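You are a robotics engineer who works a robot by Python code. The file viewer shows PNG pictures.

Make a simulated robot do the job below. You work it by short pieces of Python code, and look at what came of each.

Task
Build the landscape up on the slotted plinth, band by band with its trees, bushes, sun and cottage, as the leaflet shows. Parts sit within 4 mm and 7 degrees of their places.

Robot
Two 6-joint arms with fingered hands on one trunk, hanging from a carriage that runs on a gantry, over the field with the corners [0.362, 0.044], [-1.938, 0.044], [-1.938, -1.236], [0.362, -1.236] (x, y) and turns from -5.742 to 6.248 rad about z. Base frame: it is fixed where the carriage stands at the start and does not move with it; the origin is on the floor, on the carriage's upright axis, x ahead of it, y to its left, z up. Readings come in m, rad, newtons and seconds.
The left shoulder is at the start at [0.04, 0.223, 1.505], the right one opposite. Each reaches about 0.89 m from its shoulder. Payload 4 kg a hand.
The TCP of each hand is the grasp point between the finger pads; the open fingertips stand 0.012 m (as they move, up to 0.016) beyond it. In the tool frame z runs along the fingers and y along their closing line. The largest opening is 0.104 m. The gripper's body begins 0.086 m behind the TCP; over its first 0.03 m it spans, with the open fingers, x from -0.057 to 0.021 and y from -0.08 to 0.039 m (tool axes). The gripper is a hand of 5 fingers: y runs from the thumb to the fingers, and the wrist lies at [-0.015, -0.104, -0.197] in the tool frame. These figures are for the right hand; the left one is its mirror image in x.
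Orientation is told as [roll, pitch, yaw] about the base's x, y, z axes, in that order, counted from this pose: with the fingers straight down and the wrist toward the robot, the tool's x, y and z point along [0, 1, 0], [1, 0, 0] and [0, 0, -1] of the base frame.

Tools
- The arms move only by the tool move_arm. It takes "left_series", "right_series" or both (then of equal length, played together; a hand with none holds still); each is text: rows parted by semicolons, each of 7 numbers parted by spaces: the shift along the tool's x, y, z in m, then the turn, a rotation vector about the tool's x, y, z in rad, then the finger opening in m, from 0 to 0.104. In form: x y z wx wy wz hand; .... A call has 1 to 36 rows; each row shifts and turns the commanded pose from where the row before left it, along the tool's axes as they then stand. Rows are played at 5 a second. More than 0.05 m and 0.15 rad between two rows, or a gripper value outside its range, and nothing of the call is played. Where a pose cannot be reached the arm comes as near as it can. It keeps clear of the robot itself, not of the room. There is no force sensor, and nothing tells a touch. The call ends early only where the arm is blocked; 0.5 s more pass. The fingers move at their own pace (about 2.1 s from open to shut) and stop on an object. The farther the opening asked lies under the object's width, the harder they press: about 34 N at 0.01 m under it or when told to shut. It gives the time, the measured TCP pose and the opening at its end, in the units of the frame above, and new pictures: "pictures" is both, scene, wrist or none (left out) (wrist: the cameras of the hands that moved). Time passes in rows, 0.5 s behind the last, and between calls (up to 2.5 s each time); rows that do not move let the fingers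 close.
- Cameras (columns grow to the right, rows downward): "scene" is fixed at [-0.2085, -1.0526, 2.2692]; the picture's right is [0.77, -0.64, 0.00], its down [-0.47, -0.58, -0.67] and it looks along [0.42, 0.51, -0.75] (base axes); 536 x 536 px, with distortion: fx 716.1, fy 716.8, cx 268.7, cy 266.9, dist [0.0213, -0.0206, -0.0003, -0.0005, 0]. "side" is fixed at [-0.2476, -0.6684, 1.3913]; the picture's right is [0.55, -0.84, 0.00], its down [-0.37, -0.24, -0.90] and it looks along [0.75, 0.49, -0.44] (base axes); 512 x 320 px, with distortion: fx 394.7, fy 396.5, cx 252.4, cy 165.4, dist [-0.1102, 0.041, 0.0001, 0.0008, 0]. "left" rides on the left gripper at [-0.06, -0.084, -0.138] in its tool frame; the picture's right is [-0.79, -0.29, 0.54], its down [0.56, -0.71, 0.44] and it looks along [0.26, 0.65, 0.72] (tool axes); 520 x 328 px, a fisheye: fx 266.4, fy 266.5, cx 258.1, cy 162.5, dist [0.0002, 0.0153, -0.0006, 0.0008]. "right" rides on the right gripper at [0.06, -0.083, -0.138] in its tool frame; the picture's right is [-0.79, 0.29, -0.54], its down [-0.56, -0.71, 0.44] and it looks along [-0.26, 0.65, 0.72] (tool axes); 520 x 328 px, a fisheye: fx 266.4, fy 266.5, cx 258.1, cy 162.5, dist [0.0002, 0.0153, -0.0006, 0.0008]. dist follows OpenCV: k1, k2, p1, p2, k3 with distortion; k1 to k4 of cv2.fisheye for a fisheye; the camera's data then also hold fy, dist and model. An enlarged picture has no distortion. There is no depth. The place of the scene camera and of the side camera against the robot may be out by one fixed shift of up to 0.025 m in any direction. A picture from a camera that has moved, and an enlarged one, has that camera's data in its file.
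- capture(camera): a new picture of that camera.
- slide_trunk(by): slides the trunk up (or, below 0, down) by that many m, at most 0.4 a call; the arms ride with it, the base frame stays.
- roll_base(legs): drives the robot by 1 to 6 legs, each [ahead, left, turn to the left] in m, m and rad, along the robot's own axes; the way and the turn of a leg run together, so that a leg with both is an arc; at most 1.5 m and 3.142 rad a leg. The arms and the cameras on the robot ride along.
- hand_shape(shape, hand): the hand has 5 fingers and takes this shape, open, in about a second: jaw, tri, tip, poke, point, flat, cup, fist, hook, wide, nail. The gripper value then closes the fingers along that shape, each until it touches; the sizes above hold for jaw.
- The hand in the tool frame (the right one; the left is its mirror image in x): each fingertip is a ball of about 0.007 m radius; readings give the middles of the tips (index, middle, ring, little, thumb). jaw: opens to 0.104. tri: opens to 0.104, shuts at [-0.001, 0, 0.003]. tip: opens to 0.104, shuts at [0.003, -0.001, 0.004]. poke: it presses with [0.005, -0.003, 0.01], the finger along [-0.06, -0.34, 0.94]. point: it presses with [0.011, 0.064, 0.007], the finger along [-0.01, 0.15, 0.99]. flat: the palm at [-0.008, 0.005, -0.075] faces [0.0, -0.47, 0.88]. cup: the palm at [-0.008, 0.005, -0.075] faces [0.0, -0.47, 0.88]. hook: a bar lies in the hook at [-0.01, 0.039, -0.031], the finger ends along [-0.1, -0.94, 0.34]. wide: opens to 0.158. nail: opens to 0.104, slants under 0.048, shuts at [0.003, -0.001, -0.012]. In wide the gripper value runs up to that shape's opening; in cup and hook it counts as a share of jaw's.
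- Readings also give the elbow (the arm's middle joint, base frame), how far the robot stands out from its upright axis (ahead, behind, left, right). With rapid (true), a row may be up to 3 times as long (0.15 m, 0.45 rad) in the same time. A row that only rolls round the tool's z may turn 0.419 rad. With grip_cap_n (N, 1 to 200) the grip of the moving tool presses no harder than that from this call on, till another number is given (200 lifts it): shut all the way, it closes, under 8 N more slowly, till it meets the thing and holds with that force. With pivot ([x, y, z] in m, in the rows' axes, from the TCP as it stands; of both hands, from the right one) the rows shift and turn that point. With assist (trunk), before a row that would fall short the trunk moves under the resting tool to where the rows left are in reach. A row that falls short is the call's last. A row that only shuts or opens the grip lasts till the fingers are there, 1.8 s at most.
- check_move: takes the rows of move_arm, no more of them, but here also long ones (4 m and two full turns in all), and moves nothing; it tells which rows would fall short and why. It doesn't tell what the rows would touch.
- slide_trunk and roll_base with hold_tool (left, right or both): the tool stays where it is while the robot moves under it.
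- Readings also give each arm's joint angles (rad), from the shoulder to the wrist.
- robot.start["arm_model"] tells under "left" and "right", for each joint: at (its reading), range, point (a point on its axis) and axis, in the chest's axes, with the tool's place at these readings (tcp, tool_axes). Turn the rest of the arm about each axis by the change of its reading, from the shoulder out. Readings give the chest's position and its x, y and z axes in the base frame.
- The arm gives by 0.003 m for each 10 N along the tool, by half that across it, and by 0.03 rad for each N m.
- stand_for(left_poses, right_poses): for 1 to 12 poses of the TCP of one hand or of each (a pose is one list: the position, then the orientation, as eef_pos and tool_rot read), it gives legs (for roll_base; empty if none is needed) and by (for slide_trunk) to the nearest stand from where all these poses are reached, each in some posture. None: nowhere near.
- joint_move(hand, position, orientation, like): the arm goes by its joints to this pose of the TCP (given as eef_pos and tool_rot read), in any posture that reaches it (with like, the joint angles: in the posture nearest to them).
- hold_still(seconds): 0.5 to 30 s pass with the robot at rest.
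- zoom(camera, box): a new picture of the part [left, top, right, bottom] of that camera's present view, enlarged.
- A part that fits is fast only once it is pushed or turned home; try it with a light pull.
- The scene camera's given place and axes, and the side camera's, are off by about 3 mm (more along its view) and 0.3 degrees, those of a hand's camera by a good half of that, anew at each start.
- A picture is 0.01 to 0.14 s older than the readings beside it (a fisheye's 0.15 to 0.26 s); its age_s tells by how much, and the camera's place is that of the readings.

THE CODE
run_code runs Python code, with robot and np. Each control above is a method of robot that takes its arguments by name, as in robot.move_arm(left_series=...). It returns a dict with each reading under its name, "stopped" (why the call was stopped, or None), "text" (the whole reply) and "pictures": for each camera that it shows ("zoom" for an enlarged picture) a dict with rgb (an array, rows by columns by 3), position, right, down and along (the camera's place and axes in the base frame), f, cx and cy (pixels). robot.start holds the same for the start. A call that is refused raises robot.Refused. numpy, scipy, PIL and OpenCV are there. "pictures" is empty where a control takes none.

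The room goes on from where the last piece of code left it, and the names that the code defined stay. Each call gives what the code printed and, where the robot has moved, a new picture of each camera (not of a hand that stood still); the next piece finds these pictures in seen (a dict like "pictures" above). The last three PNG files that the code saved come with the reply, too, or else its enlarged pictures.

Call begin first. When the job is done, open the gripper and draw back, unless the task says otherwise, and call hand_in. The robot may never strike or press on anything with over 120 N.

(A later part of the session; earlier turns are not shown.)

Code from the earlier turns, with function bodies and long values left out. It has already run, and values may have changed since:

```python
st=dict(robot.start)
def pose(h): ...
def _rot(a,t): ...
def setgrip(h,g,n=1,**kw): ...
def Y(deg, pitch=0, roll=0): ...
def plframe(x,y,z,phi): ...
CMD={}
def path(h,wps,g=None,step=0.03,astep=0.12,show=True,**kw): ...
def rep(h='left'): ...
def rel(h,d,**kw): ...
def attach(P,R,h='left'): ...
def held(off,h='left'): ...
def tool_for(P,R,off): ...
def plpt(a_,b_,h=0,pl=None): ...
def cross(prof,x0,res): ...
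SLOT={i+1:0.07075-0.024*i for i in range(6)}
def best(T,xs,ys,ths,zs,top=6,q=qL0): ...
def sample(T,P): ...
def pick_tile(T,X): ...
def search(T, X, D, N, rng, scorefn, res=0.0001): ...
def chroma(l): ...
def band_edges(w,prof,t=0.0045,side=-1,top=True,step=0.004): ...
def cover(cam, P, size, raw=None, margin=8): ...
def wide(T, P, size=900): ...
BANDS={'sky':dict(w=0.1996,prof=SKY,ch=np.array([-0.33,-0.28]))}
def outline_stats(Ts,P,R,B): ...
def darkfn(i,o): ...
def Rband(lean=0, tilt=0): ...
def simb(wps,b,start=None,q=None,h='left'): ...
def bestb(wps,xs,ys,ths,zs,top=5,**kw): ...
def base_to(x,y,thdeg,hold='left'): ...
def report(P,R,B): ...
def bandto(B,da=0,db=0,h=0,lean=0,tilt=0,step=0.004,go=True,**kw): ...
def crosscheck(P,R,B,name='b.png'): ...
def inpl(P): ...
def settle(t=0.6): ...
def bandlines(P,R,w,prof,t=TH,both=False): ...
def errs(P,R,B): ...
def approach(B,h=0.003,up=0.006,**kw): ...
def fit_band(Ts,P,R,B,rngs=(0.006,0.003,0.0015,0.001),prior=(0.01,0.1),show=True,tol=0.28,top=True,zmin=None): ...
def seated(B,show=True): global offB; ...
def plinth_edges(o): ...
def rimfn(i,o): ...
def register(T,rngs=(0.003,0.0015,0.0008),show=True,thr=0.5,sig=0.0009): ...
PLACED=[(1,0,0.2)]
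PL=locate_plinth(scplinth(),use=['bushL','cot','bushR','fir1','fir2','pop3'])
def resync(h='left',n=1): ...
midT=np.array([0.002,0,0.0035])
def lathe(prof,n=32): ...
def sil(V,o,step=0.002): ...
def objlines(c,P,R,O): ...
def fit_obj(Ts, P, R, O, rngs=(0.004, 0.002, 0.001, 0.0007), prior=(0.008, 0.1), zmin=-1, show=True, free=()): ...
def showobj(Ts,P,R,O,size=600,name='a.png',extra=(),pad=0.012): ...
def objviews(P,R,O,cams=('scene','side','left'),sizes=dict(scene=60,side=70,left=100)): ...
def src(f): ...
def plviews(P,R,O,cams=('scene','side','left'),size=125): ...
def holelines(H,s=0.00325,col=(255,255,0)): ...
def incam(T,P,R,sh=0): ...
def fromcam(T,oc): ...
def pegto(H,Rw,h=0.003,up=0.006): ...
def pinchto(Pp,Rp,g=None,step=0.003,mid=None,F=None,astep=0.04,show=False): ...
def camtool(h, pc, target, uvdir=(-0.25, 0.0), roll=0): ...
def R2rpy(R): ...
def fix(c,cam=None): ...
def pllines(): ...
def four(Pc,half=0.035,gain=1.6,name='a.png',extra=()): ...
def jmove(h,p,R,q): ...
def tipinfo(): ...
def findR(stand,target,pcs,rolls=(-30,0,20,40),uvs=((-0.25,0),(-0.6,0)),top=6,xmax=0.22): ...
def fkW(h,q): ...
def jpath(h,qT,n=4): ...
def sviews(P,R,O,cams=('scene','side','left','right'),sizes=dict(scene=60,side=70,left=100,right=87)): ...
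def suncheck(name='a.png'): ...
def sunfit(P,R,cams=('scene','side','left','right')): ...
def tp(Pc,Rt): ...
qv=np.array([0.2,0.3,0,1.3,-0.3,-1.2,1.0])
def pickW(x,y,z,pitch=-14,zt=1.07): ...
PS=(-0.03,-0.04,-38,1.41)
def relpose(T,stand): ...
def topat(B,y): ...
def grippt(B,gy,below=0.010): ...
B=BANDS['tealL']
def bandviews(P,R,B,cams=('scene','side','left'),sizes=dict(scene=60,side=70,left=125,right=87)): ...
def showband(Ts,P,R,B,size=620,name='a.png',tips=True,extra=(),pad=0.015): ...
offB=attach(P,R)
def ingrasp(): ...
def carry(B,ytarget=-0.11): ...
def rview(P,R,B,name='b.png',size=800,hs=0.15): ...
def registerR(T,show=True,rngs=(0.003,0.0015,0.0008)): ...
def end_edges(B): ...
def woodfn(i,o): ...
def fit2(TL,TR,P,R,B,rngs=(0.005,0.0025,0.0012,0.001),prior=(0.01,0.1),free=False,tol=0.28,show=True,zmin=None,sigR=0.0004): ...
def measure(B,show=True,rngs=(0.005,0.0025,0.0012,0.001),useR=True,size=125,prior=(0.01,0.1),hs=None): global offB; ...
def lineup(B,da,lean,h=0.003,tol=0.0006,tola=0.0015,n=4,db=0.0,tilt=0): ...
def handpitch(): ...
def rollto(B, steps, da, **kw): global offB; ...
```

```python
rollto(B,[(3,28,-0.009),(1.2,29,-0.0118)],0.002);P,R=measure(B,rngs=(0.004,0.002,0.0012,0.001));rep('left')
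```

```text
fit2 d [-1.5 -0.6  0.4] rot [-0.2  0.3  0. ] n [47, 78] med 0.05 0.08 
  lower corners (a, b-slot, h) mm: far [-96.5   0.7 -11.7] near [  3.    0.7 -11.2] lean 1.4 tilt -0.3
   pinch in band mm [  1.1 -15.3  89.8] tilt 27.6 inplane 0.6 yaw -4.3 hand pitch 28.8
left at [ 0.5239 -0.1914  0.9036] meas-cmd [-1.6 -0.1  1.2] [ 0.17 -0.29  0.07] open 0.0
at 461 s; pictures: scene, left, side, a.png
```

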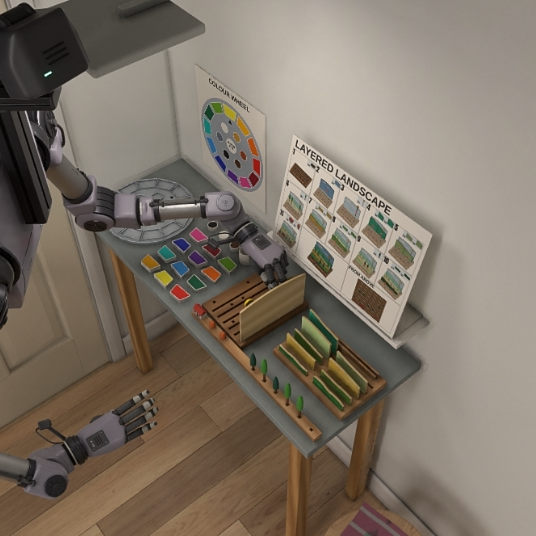

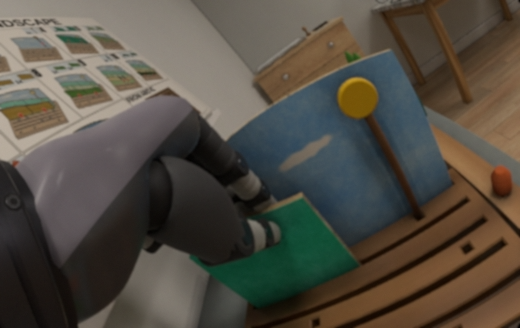

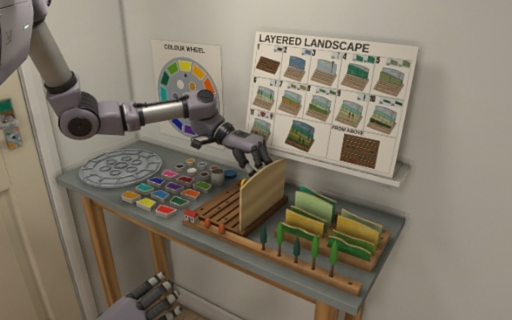

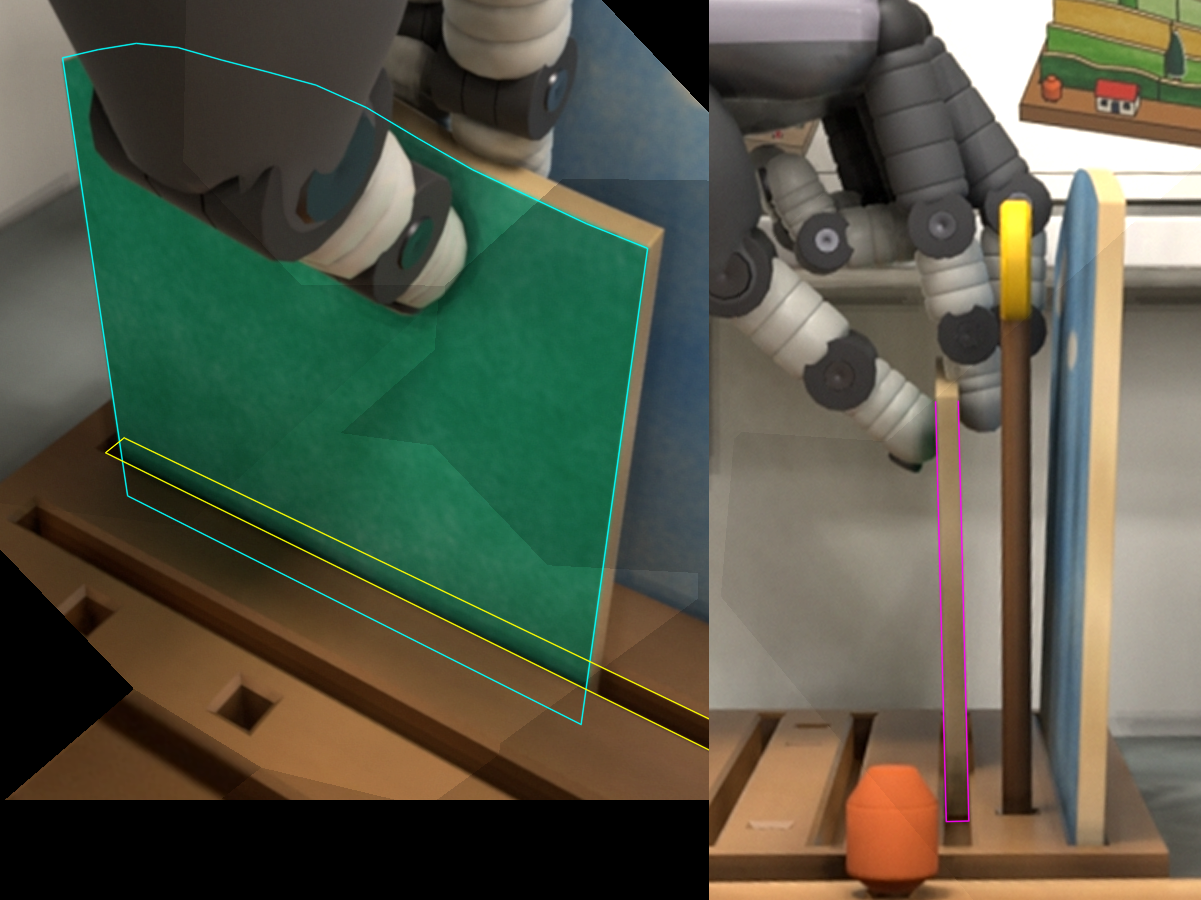

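```python
O_,A_,B_=plframe(*PL)
rel('left',-A_*0.0045+[0,0,0.0003],step=0.0015);settle();P,R=measure(B,rngs=(0.004,0.002,0.0012,0.001))
```

```text
left at [ 0.529  -0.1908  0.9021] meas-cmd [-1.   0.7 -0.6] [ 0.09  0.16 -0.07] open 0.0
fit2 d [-0.1 -0.1 -0.3] rot [-0.4  0.1 -0.1] n [47, 80] med 0.04 0.07 
  lower corners (a, b-slot, h) mm: far [-100.9    0.9  -11.8] near [ -1.4   0.8 -11.1] lean 1.9 tilt -0.4
   pinch in band mm [  1.7 -15.4  90.1] tilt 27.1 inplane 0.7 yaw -4.4 hand pitch 28.9
at 463 s; pictures: scene, left, side, a.png
```

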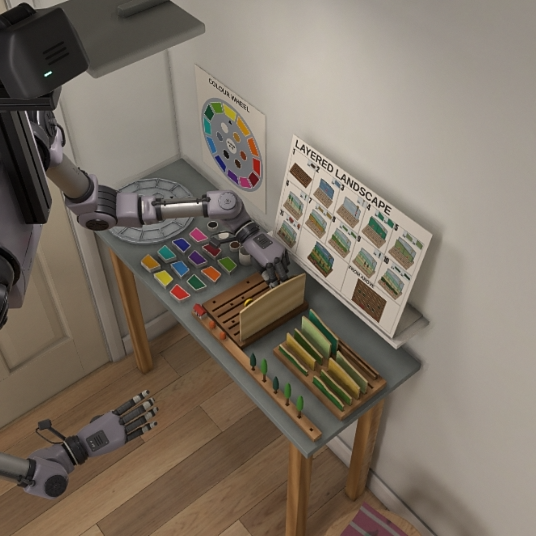

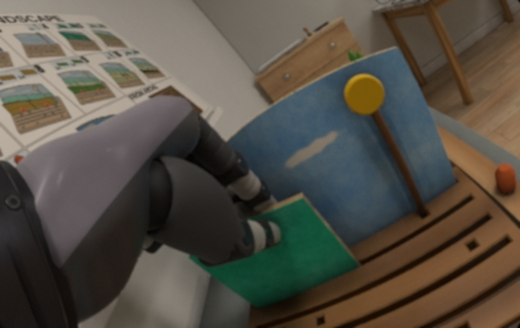

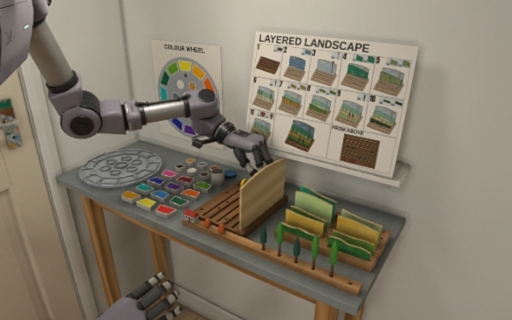

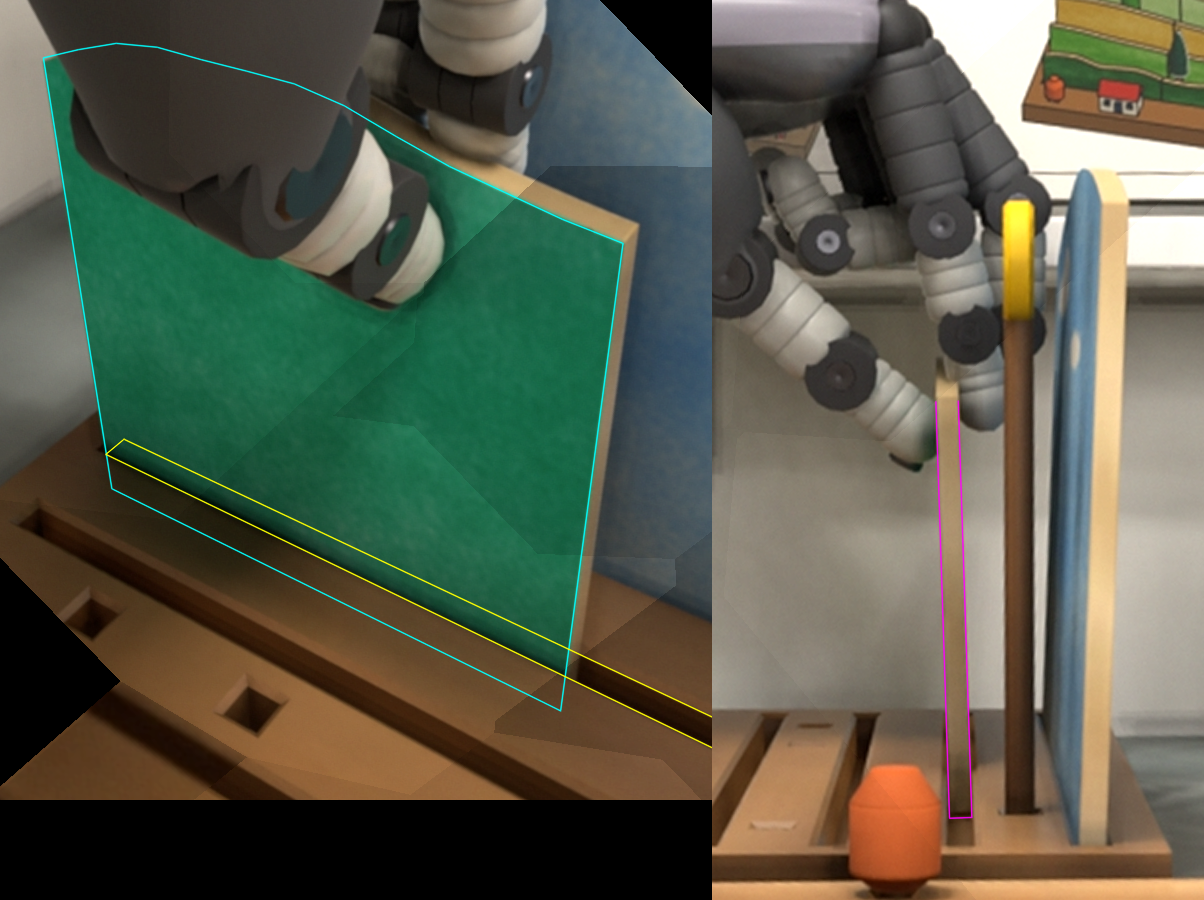

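```python
def release(B,g=0.011,up=0.010):
    O_,A_,B_=plframe(*PL);p,Rt=CMD['left']
    path('left',[(p-B_*0.0005,None,g,0.01)],show=False);setgrip('left',g,n=2);print('open',st['left_opening'])
    p,Rt=CMD['left'];path('left',[(p+[0,0,up],None,None,0.003),(p+[0,0,up+0.008]-B_*0.004,None,None,0.004),(p+[0,0,up+0.04]-B_*0.03,None,None,0.012)],show=False);settle();resync()
def seated(B,show=True,**kw):
    global offB
    offB=attach(plpt(B['a'],SLOT[B['slot']],-0.012),Rband());return measure(B,rngs=(0.005,0.003,0.0015,0.001),show=show,**kw)
release(B);PLACED.append((2,B['a'],0.1));P,R=seated(B)
```

```text
open 0.0105
fit2 d [ 2.3 -4.1 -3.1] rot [-3.1 -0.1  1.5] n [50, 15] med 0.05 0.02 
  lower corners (a, b-slot, h) mm: far [-102.4    2.6  -14.9] near [ -2.9   5.3 -15.2] lean 3.1 tilt 0.1
   pinch in band mm [-27.3 -16.3 143.9] tilt 26.1 inplane 0.1 yaw -2.8 hand pitch 29.2
at 468 s; pictures: scene, left, side, a.png
```

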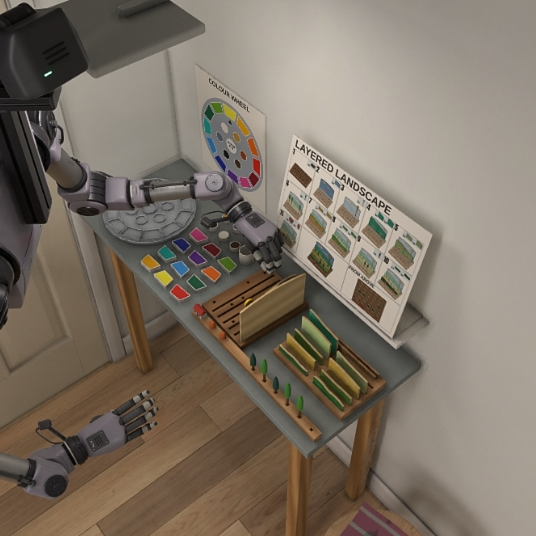

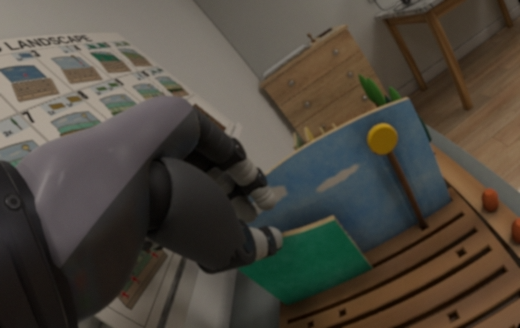

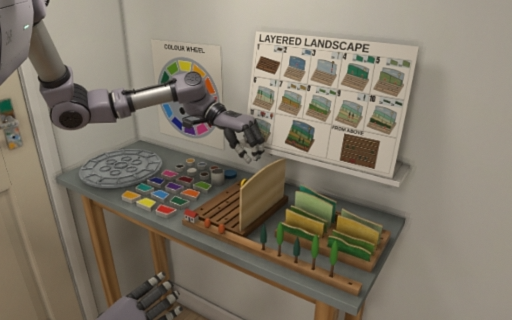

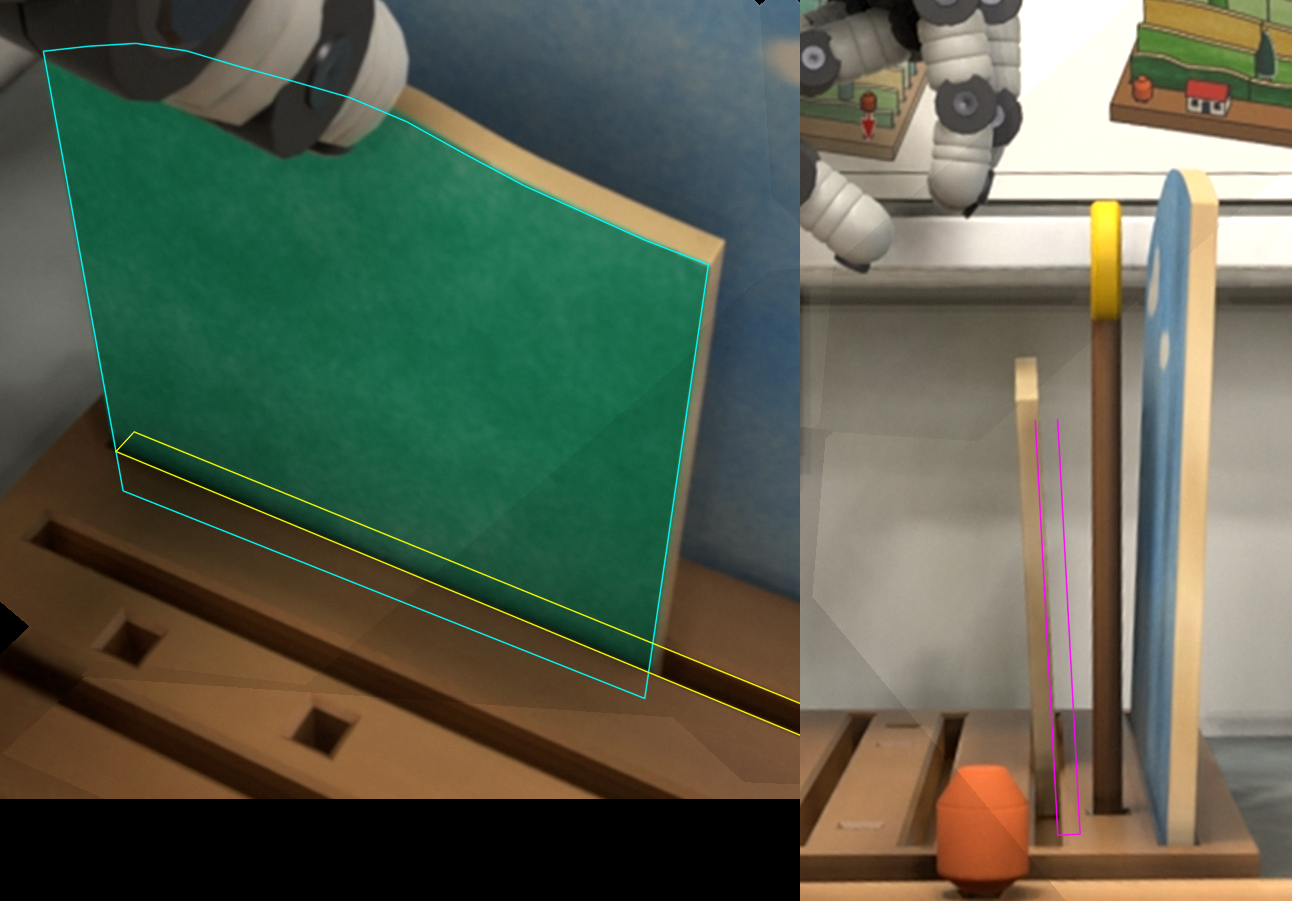

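```python
P0_=plpt(B['a'],SLOT[2]+0.0002,-0.012);R0b=Rband(2.5)
for fr in(False,True):
    P2,R2=fit2(B['TL'],B['TR'],P0_,R0b,B,rngs=(0.002,0.0012,0.001),free=fr,prior=(0.001,0.02));report(P2,R2,B)
# where do the two side edges and the top lie, taking the paint face in the plane seen by the right camera and the slot
X,D,N=band_edges(B['w'],B['prof']);k=X[:,2]>0.014;X,D,N=X[k],D[k],N[k];ref=B['ref']
fn=lambda i,o:np.sqrt(((chroma(i)-chroma(o))**2).sum(-1)+0.25*(i.mean(-1)-o.mean(-1))**2)*np.clip((0.45-np.linalg.norm(chroma(i)-ref,axis=-1))/0.17,0,1)
Q,sc_=search(B['TL'],P0_+X@R0b.T,D@R0b.T,N@R0b.T,0.002,fn);o=B['TL'][0]['position'];n_=R0b[:,0];Pf=P0_-n_*0.0025
Qp=o+(Q-o)*(((Pf-o)@n_)/((Q-o)@n_))[:,None];Lq=(Qp-P0_)@R0b;e=((Lq-X)*N).sum(1)*1000
for nm,m in(('far',N[:,1]>0.9),('near',N[:,1]<-0.9),('top',N[:,2]>0.5)): print(nm,np.round(e[m&(sc_>0.15)],2))
```

```text
fit2 d [ 1.1 -0.7  0.1] rot [-0.5 -0.1 -0.2] n [48, 78] med 0.05 0.07 
  lower corners (a, b-slot, h) mm: far [-101.1    1.1  -11.9] near [ -1.6   0.7 -12. ] lean 3.0 tilt 0.1
fit2 d [0.5 0.  0. ] rot [-0.5 -0.1  0.5] n [48, 78] med 0.05 0.07 dw,dH [-1.27  0.17]
  lower corners (a, b-slot, h) mm: far [-100.5   -0.3  -11.9] near [ -1.    0.6 -12. ] lean 2.9 tilt 0.1
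far [0.49 0.52 0.54 0.41 0.47 0.39 0.36 0.39 0.37 0.47 0.52 0.6  0.61 0.61 0.74 0.81 0.84 0.98 0.97 0.97]
near [-1.13 -1.12 -1.13 -1.08 -1.08 -1.06 -1.02 -0.98 -0.98 -0.98 -1.   -1.   -1.02 -1.03 -1.03 -1.05 -1.02 -1.   -0.99 -1.05]
top [-0.19 -0.27 -0.5  -0.43 -0.6  -0.43 -0.45 -0.87 -0.86]
at 468 s; pictures: none, as the robot has not moved
```

```python
_band_edges0=band_edges
def band_edges(w,prof,t=0.005,side=-1,top=True,step=0.004):
    X,D,N=_band_edges0(w,prof,t,side,top,step);return X-N*0.0003*(N[:,2:3]<0.3),D,N
def seated(B,show=True,lean=0,**kw):
    global offB
    offB=attach(plpt(B['a']+B.get('da',0),SLOT[B['slot']],-0.012),Rband(lean));return measure(B,rngs=(0.0035,0.003,0.002,0.0012,0.001),show=show,prior=(0.0015,0.05),**kw)
def nudge(B,gy=None,pitch=29,extra=0.0,below=0.004):
    O_,A_,B_=plframe(*PL);gy=B['gy'] if gy is None else gy;setgrip('left',0.002,grip_cap_n=4);resync()
    Rt=Y(-92,-pitch);tip=np.mean(st['left_fingertips'][:2],0);h=topat(B,gy)-0.012-below
    Q=plpt(B['a']-gy,SLOT[B['slot']]-0.0025-0.0078+extra,h);p=Q-Rt@tip
    path('left',[(p-B_*0.012+[0,0,0.015],Rt,None,0.015),(p-B_*0.008,Rt,None,0.006),(p,Rt,None,0.002)],show=False);settle(0.5)
    path('left',[(p-B_*0.01,Rt,None,0.005),(p-B_*0.025+[0,0,0.04],Rt,None,0.015)],show=False);settle()
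B['da']=-0.0007;nudge(B);P,R=seated(B,lean=0.5)
```

```text
fit2 d [ 0.  -0.3 -0.1] rot [ 0.3 -0.   0.1] n [51, 78] med 0.06 0.07 
  lower corners (a, b-slot, h) mm: far [-100.7    0.3  -12.1] near [ -1.2   0.4 -12.1] lean 0.2 tilt 0.0
   pinch in band mm [-40.6 -15.4 133.8] tilt 28.8 inplane -0.0 yaw 0.1 hand pitch 28.7
at 474 s; pictures: scene, left, side, a.png
```

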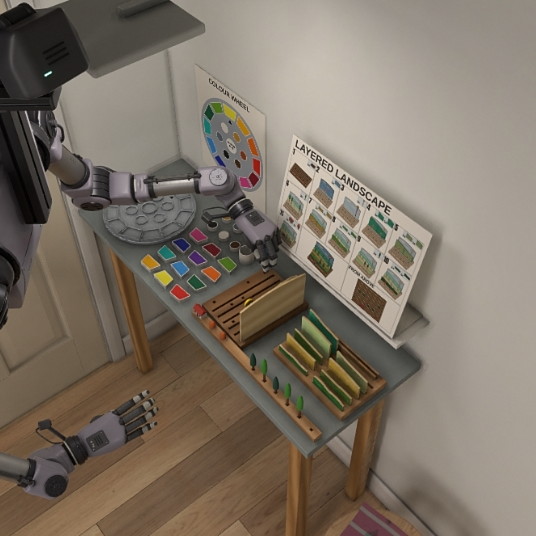

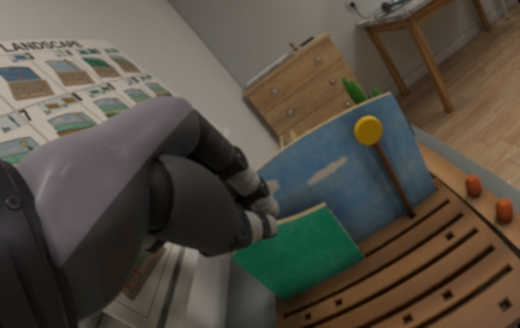

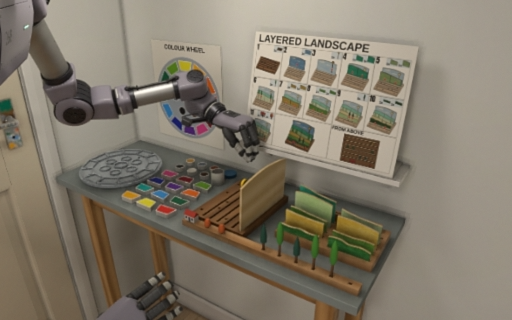

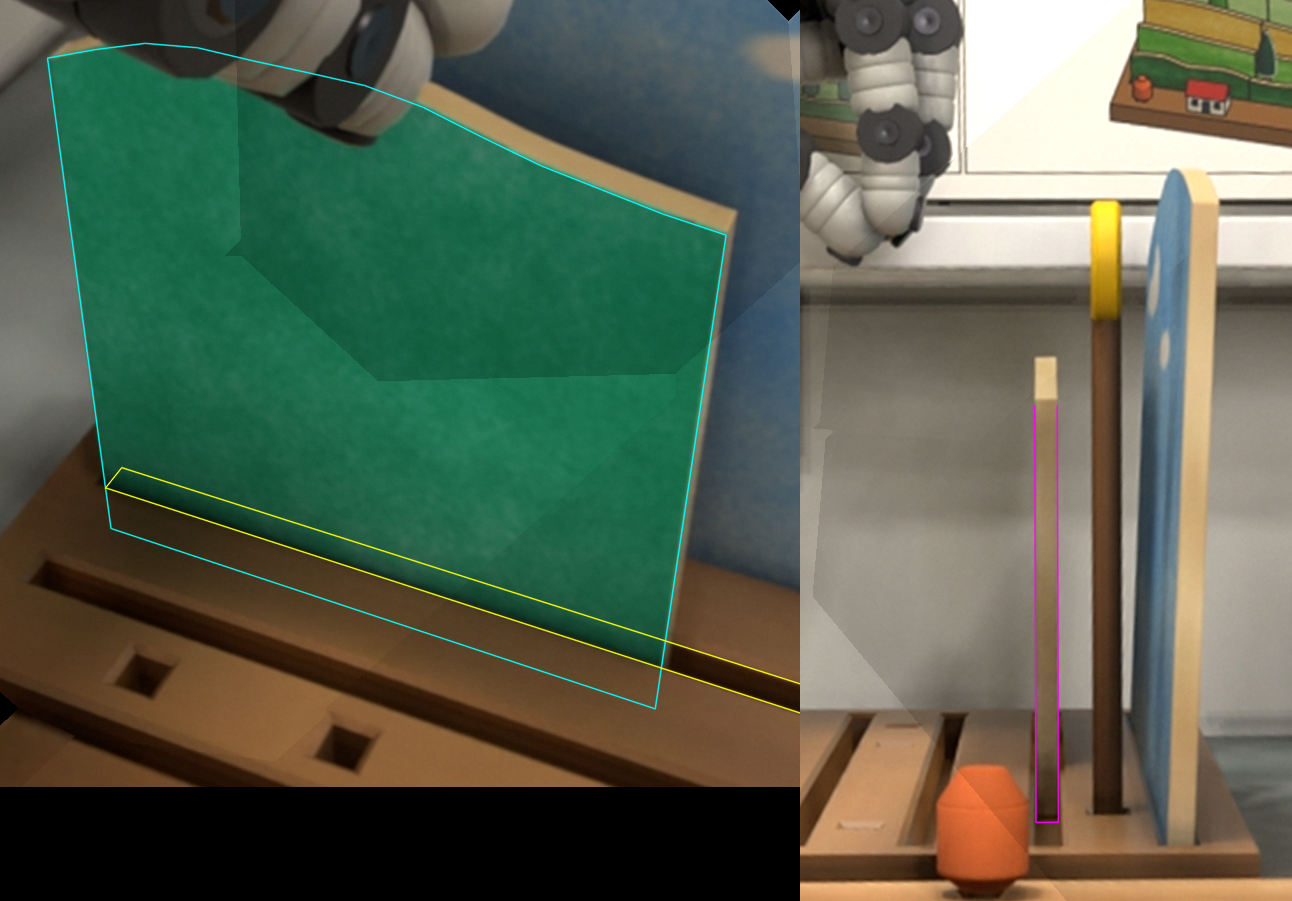

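```python
def fetch(B,gy,below=0.010,pitch=-11,cap=8,g=0.018,KS=None,stop=False):
    global offB
    Cg=grippt(B,gy,below);zt=0.972+B['H']
    Wp=[tp([0.46,Cg[1]+0.03,1.0],Y(-60,-11)),tp(Cg+[-0.008,0,0.05],Y(0,pitch)),tp(Cg,Y(0,pitch)),tp([min(Cg[0],0.5),Cg[1],zt-0.03],Y(0,-11)),tp([0.47,Cg[1]+0.01,zt],Y(-46,-10)),tp([0.47,Cg[1]+0.04,zt],Y(-92,-10))]
    if KS is None: KS=bestb(Wp[1:],[-0.26,-0.22,-0.18],[max(-0.4,Cg[1]+d) for d in(0.08,0.12,0.16,0.2)],[-52,-47,-42],[1.41],start=Wp[0],q=qv,top=1)
    B['KS']=KS;p,Rt=CMD['left'];path('left',[tp([0.49,-0.13,1.0],Y(-92,-12))],g=g,show=False)
    base_to(KS[0],PS[1],KS[2],hold='left');base_to(KS[0],KS[1],KS[2],hold=None);resync()
    t0=tp(Cg+[-0.008,0,0.06],Y(0,pitch));t1=tp(Cg+[0,0,0.02],Y(0,pitch))
    path('left',[Wp[0],t0,(t1[0],t1[1],g,0.008)],g=g,show=False);settle(0.5)
    # take out the arm's small error before going down
    e=pose('left')[0]-t1[0];print('err over band',np.round(e*1000,1))
    if stop: return Cg
    t=tp(Cg-np.r_[e[:2]*0.5,0],Y(0,pitch));path('left',[(t[0],t[1],g,0.005)],show=False);setgrip('left',0.0,grip_cap_n=cap);settle(0.8);resync()
    offB=attach(B['rack']-[0,0,0.012],np.eye(3));p,Rt=CMD['left']
    path('left',[(p+[0,0,0.016],None,None,0.004),(p+[0,0,max(0.05,0.95-p[2]+B['H']*0.4)],None,None,0.015)],show=False);settle();resync()
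    P,R=held(offB);c=P+R@[0,gy,B['H']];Rn=_rot(np.array([0,1.,0]),np.radians(-4.5))@R;P=c-Rn@[0,gy,B['H']]-[0.002,0,0]
    Ts=bandviews(P,Rn,B);P,R=fit_band(Ts,P,Rn,B);offB=attach(P,R);print(ingrasp(),st['left_fingertips']);showband(Ts,P,R,B);return P,R
B=BANDS['tealR'];P,R=fetch(B,0.023)
```

```text
0.84 [0.089 0.502 0.    0.101] (-0.18, np.float64(-0.24289999999999995), -42, 1.41)
base [ -0.179  -0.042 -42.281   1.412] left [0.4903, -0.1352, 1.0039] [-0.003, -0.206, -1.613]
base [ -0.179  -0.243 -42.09    1.412] left [0.4896, -0.3338, 1.0026] [-0.004, -0.205, -1.606]
err over band [-0.2 -1.4 -0.1]
band fit d [-0.4  2.4 -1.1] rot [0.9 2.5 2.1] n [70, 81, 71] of 89 inl 182 med 0.22
pinch in band mm [-0.5 21.  76.5] tilt 8.8 inplane -0.9 yaw 2.3 [[-0.0051, 0.0077, 0.0043], [0.0097, 0.0079, 0.0039], [0.0272, -0.0053, -0.0652], [0.0432, -0.0067, -0.0709], [0.0, -0.0072, 0.0029]]
at 493 s; pictures: scene, right, left, side, a.png
```

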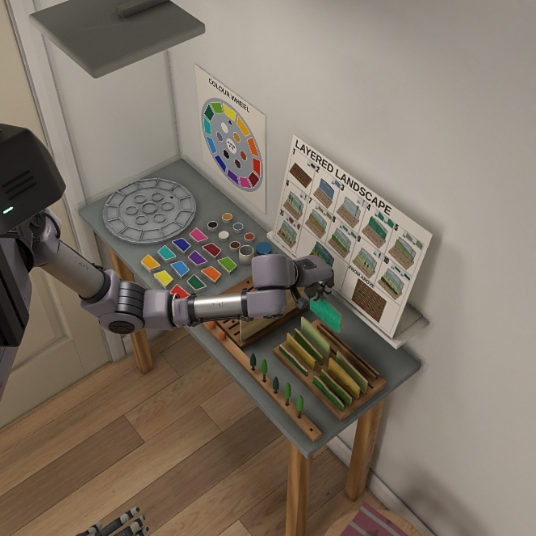

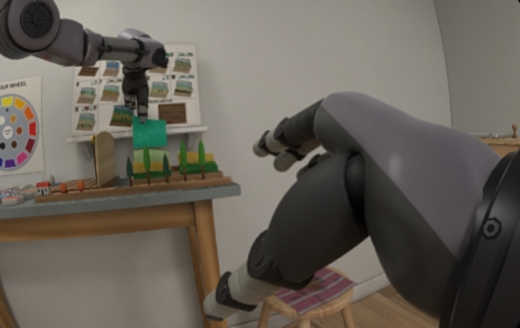

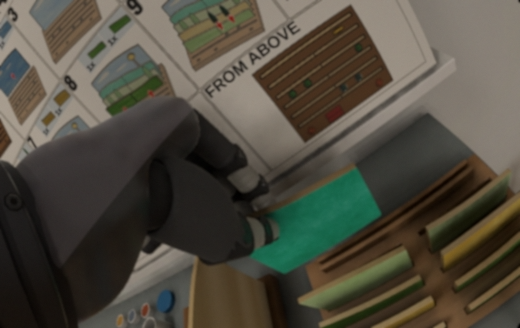

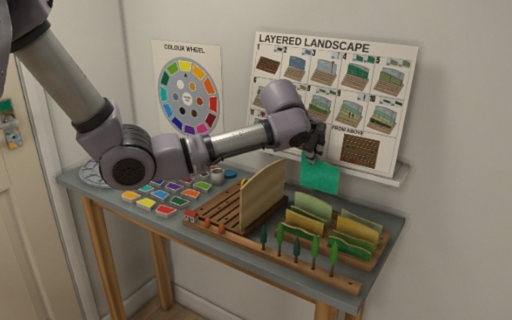

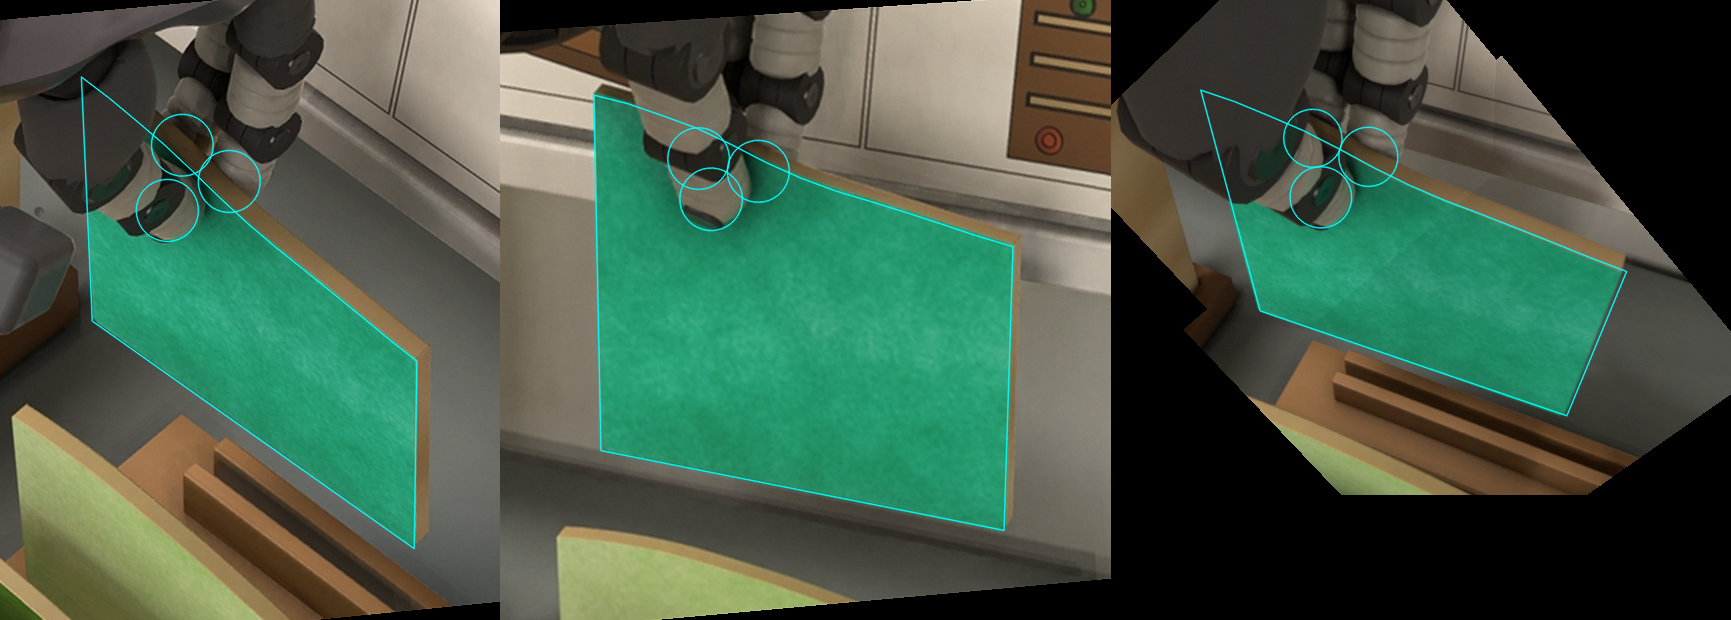

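```python
def prepose(B,da,lean,db=-0.012,h=0.012):
    t0=bandto(B,da=da+0.004,db=-0.035,h=0.055,lean=lean-2,go=False);t1=bandto(B,da=da,db=db,h=h,lean=lean,go=False)
    path('left',[(t0[0],t0[1],None,0.02),(t1[0],t1[1],None,0.008)],astep=0.06,show=False);settle();return measure(B,rngs=(0.006,0.003,0.002,0.0012,0.001))
carry(B);P,R=prepose(B,0.005,10)
```

```text
left at [ 0.4673 -0.2847  1.053 ] meas-cmd [-0.7 -0.3  1.5] [-0.32 -0.21  0.08] open 0.0
base [ -0.182  -0.07  -42.082   1.412] left [0.4638, -0.1133, 1.0509] [0.004, -0.179, -1.602]
base [ -0.029  -0.044 -37.961   1.412] left [0.4667, -0.1158, 1.0118] [0.0, -0.183, -1.599]
fit2 d [ 1.4 -3.6 -1.3] rot [-3.2 -1.   0.5] n [64, 66] med 0.08 0.11 
  lower corners (a, b-slot, h) mm: far [ 4.  -8.8 11.6] near [103.5  -8.    9.8] lean 13.2 tilt 1.1
   pinch in band mm [ 0.6 21.  78.1] tilt 5.7 inplane -2.2 yaw 2.5 hand pitch 18.7
at 507 s; pictures: scene, right, left, side, a.png
```

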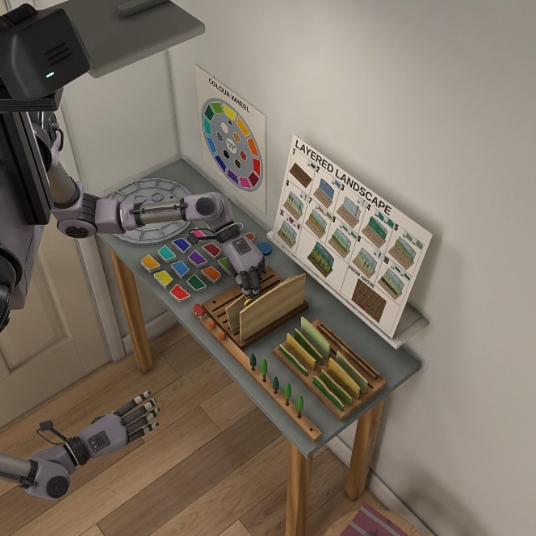

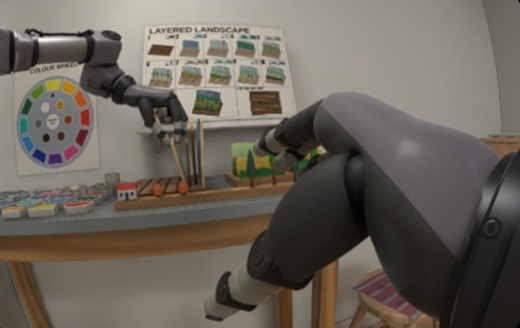

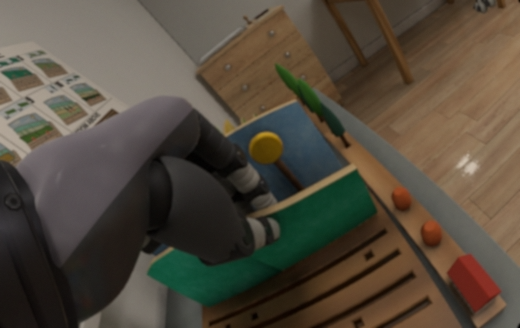

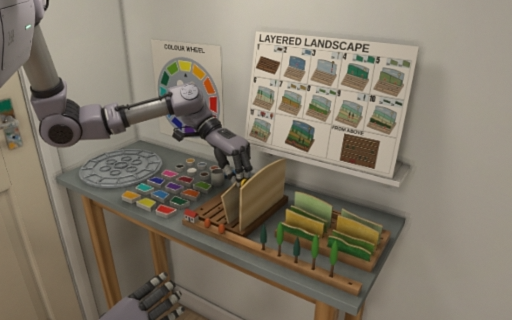

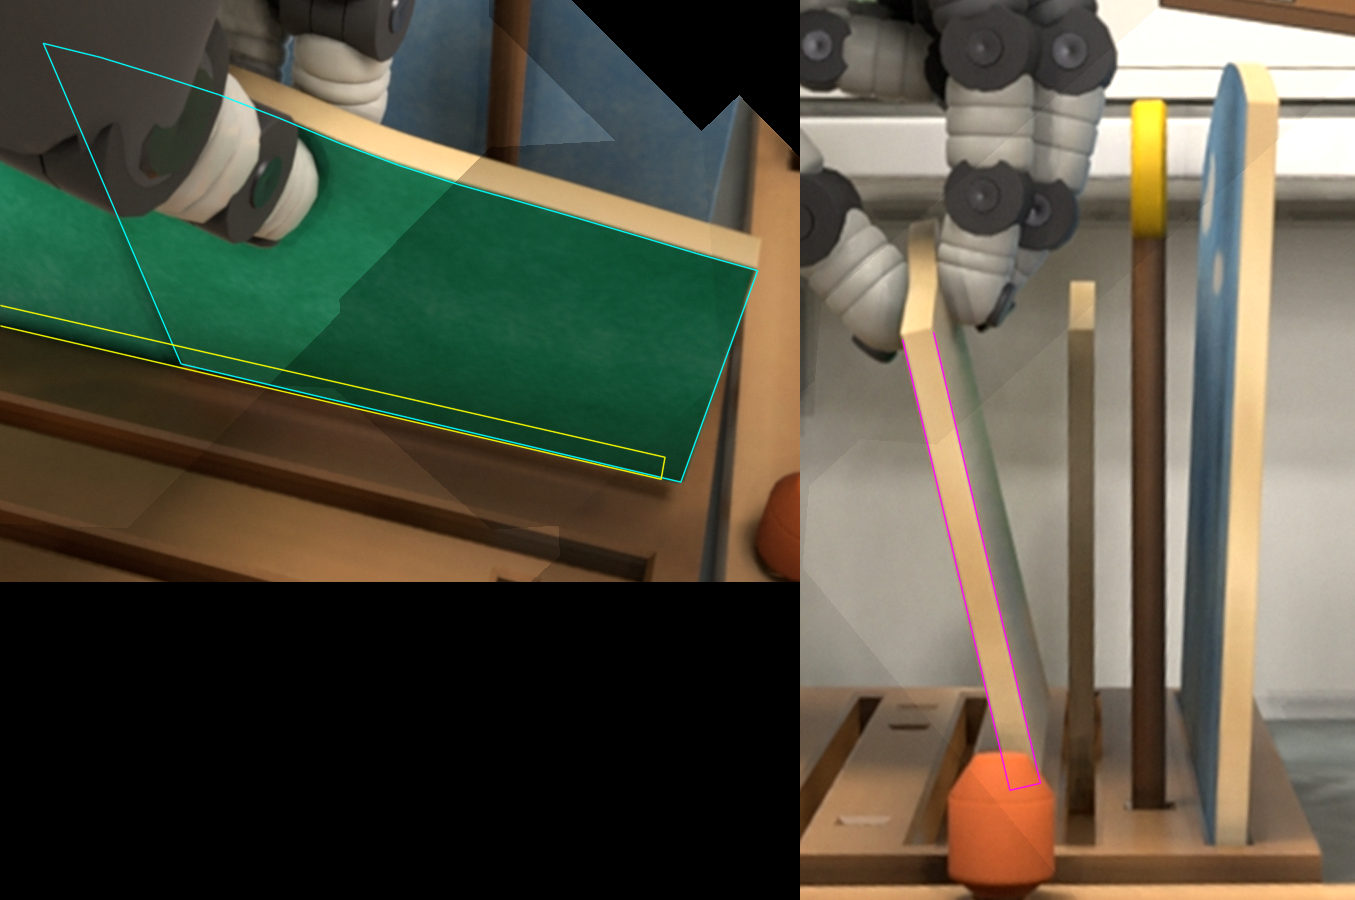

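```python
approach(B,h=0.004,da=0.002,lean=10.5);P,R=measure(B,rngs=(0.004,0.002,0.0012,0.001),show=False)
P,R=lineup(B,-0.0004,10.5,tola=0.0007,n=5)
```

```text
fit2 d [-0.3 -1.8 -0.2] rot [-1.2  0.4 -1.6] n [69, 69] med 0.05 0.13 
  lower corners (a, b-slot, h) mm: far [2.7 3.2 3.5] near [102.1   0.4   4.1] lean 11.7 tilt -0.4
   pinch in band mm [-0.1 20.3 78.9] tilt 4.5 inplane -1.6 yaw 0.9 hand pitch 16.4
fit2 d [-1.9 -0.2 -0.1] rot [-0.1  0.3 -0.3] n [67, 70] med 0.06 0.13 
  lower corners (a, b-slot, h) mm: far [2.  0.5 2.6] near [101.5  -0.    3.1] lean 10.7 tilt -0.3
   pinch in band mm [-0.2 21.7 79.2] tilt 4.4 inplane -1.2 yaw 0.7 hand pitch 15.3
fit2 d [0.1 0.2 0.6] rot [0.2 0.3 0.5] n [63, 72] med 0.07 0.11 
  lower corners (a, b-slot, h) mm: far [-0.1 -0.7  3.4] near [99.4  0.2  3.9] lean 10.4 tilt -0.3
   pinch in band mm [-0.  21.4 78.6] tilt 4.5 inplane -1.0 yaw 1.3 hand pitch 14.9
fit2 d [0.6 0.1 1.7] rot [-0.3 -0.   0.1] n [63, 74] med 0.11 0.1 
  lower corners (a, b-slot, h) mm: far [-0.5 -0.2  4.7] near [99.   0.   4.6] lean 10.8 tilt 0.1
   pinch in band mm [ 0.2 20.9 76.9] tilt 4.2 inplane -1.1 yaw 1.4 hand pitch 15.2
at 515 s; pictures: scene, left, side, a.png
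```

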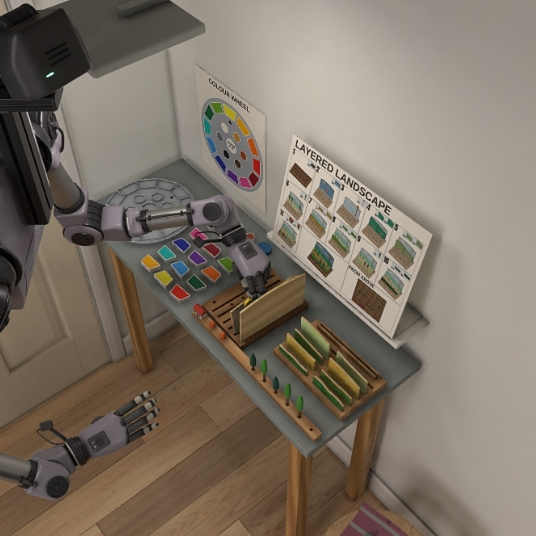

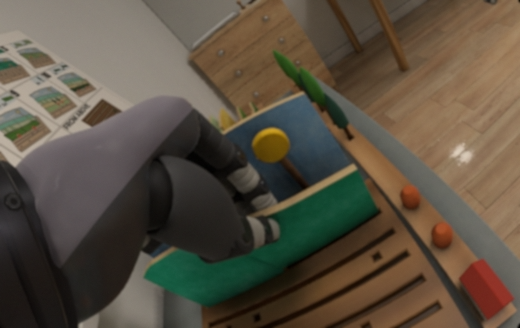

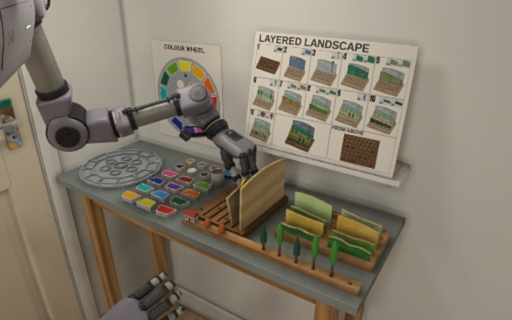

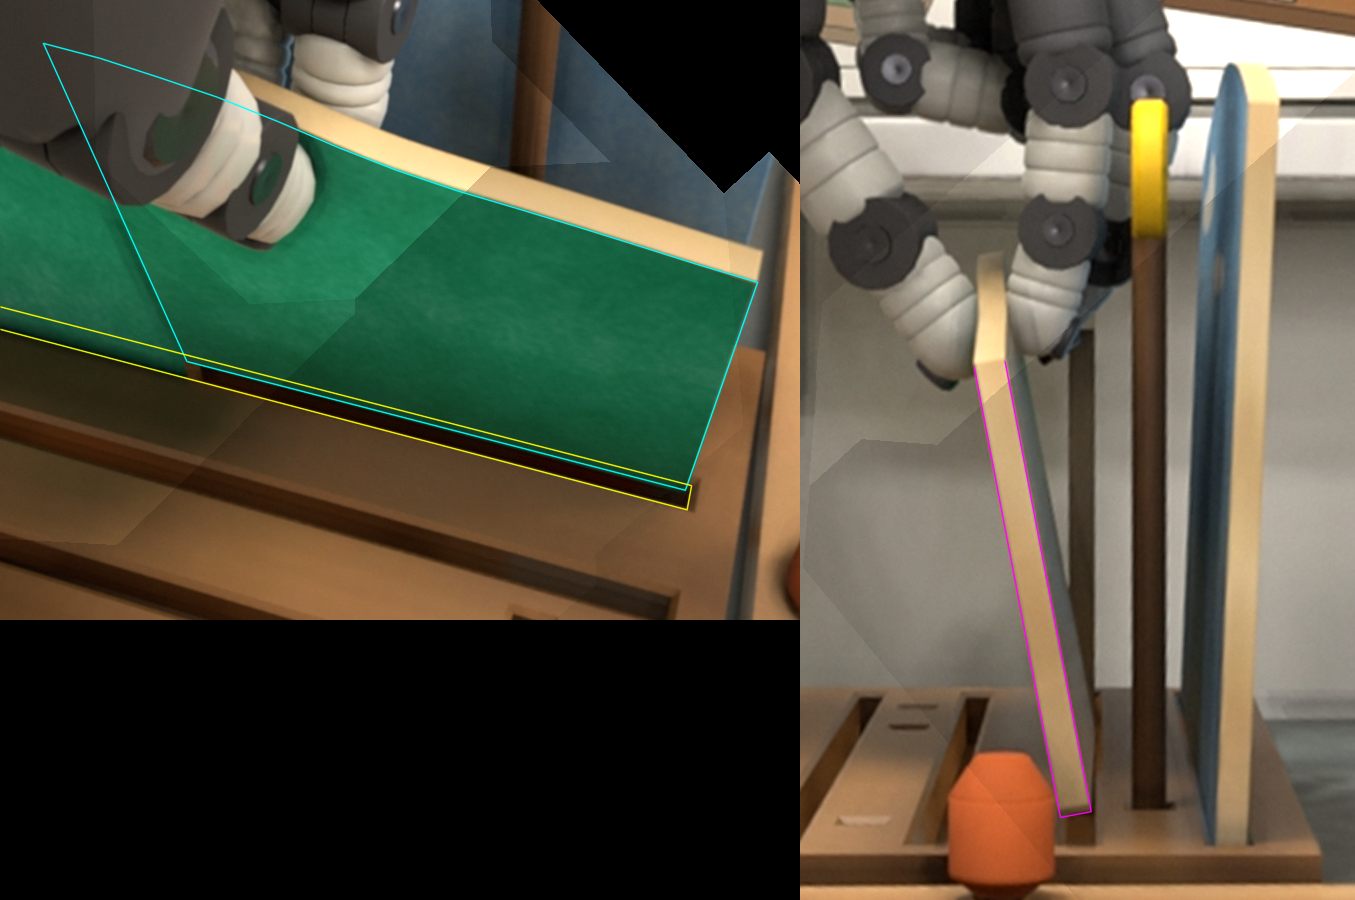

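```python
bandto(B,da=-0.0003,db=0.0,h=-0.0034,lean=10.2,tilt=0.3,step=0.002);settle();P,R=measure(B,rngs=(0.003,0.002,0.0012,0.001));rep('left')
```

```text
fit2 d [ 0.2 -0.5 -1.9] rot [0.4 0.2 0.4] n [37, 65] med 0.07 0.12 
  lower corners (a, b-slot, h) mm: far [-0.   0.1 -5.2] near [99.5  0.9 -5.4] lean 9.8 tilt 0.1
   pinch in band mm [-0.4 20.6 78.9] tilt 4.6 inplane -1.0 yaw 1.9 hand pitch 14.7
left at [ 0.4651 -0.1774  0.8952] meas-cmd [ 0.2 -0.6 -1.6] [-0.33 -0.14 -0.03] open 0.0
at 517 s; pictures: scene, left, side, a.png
```

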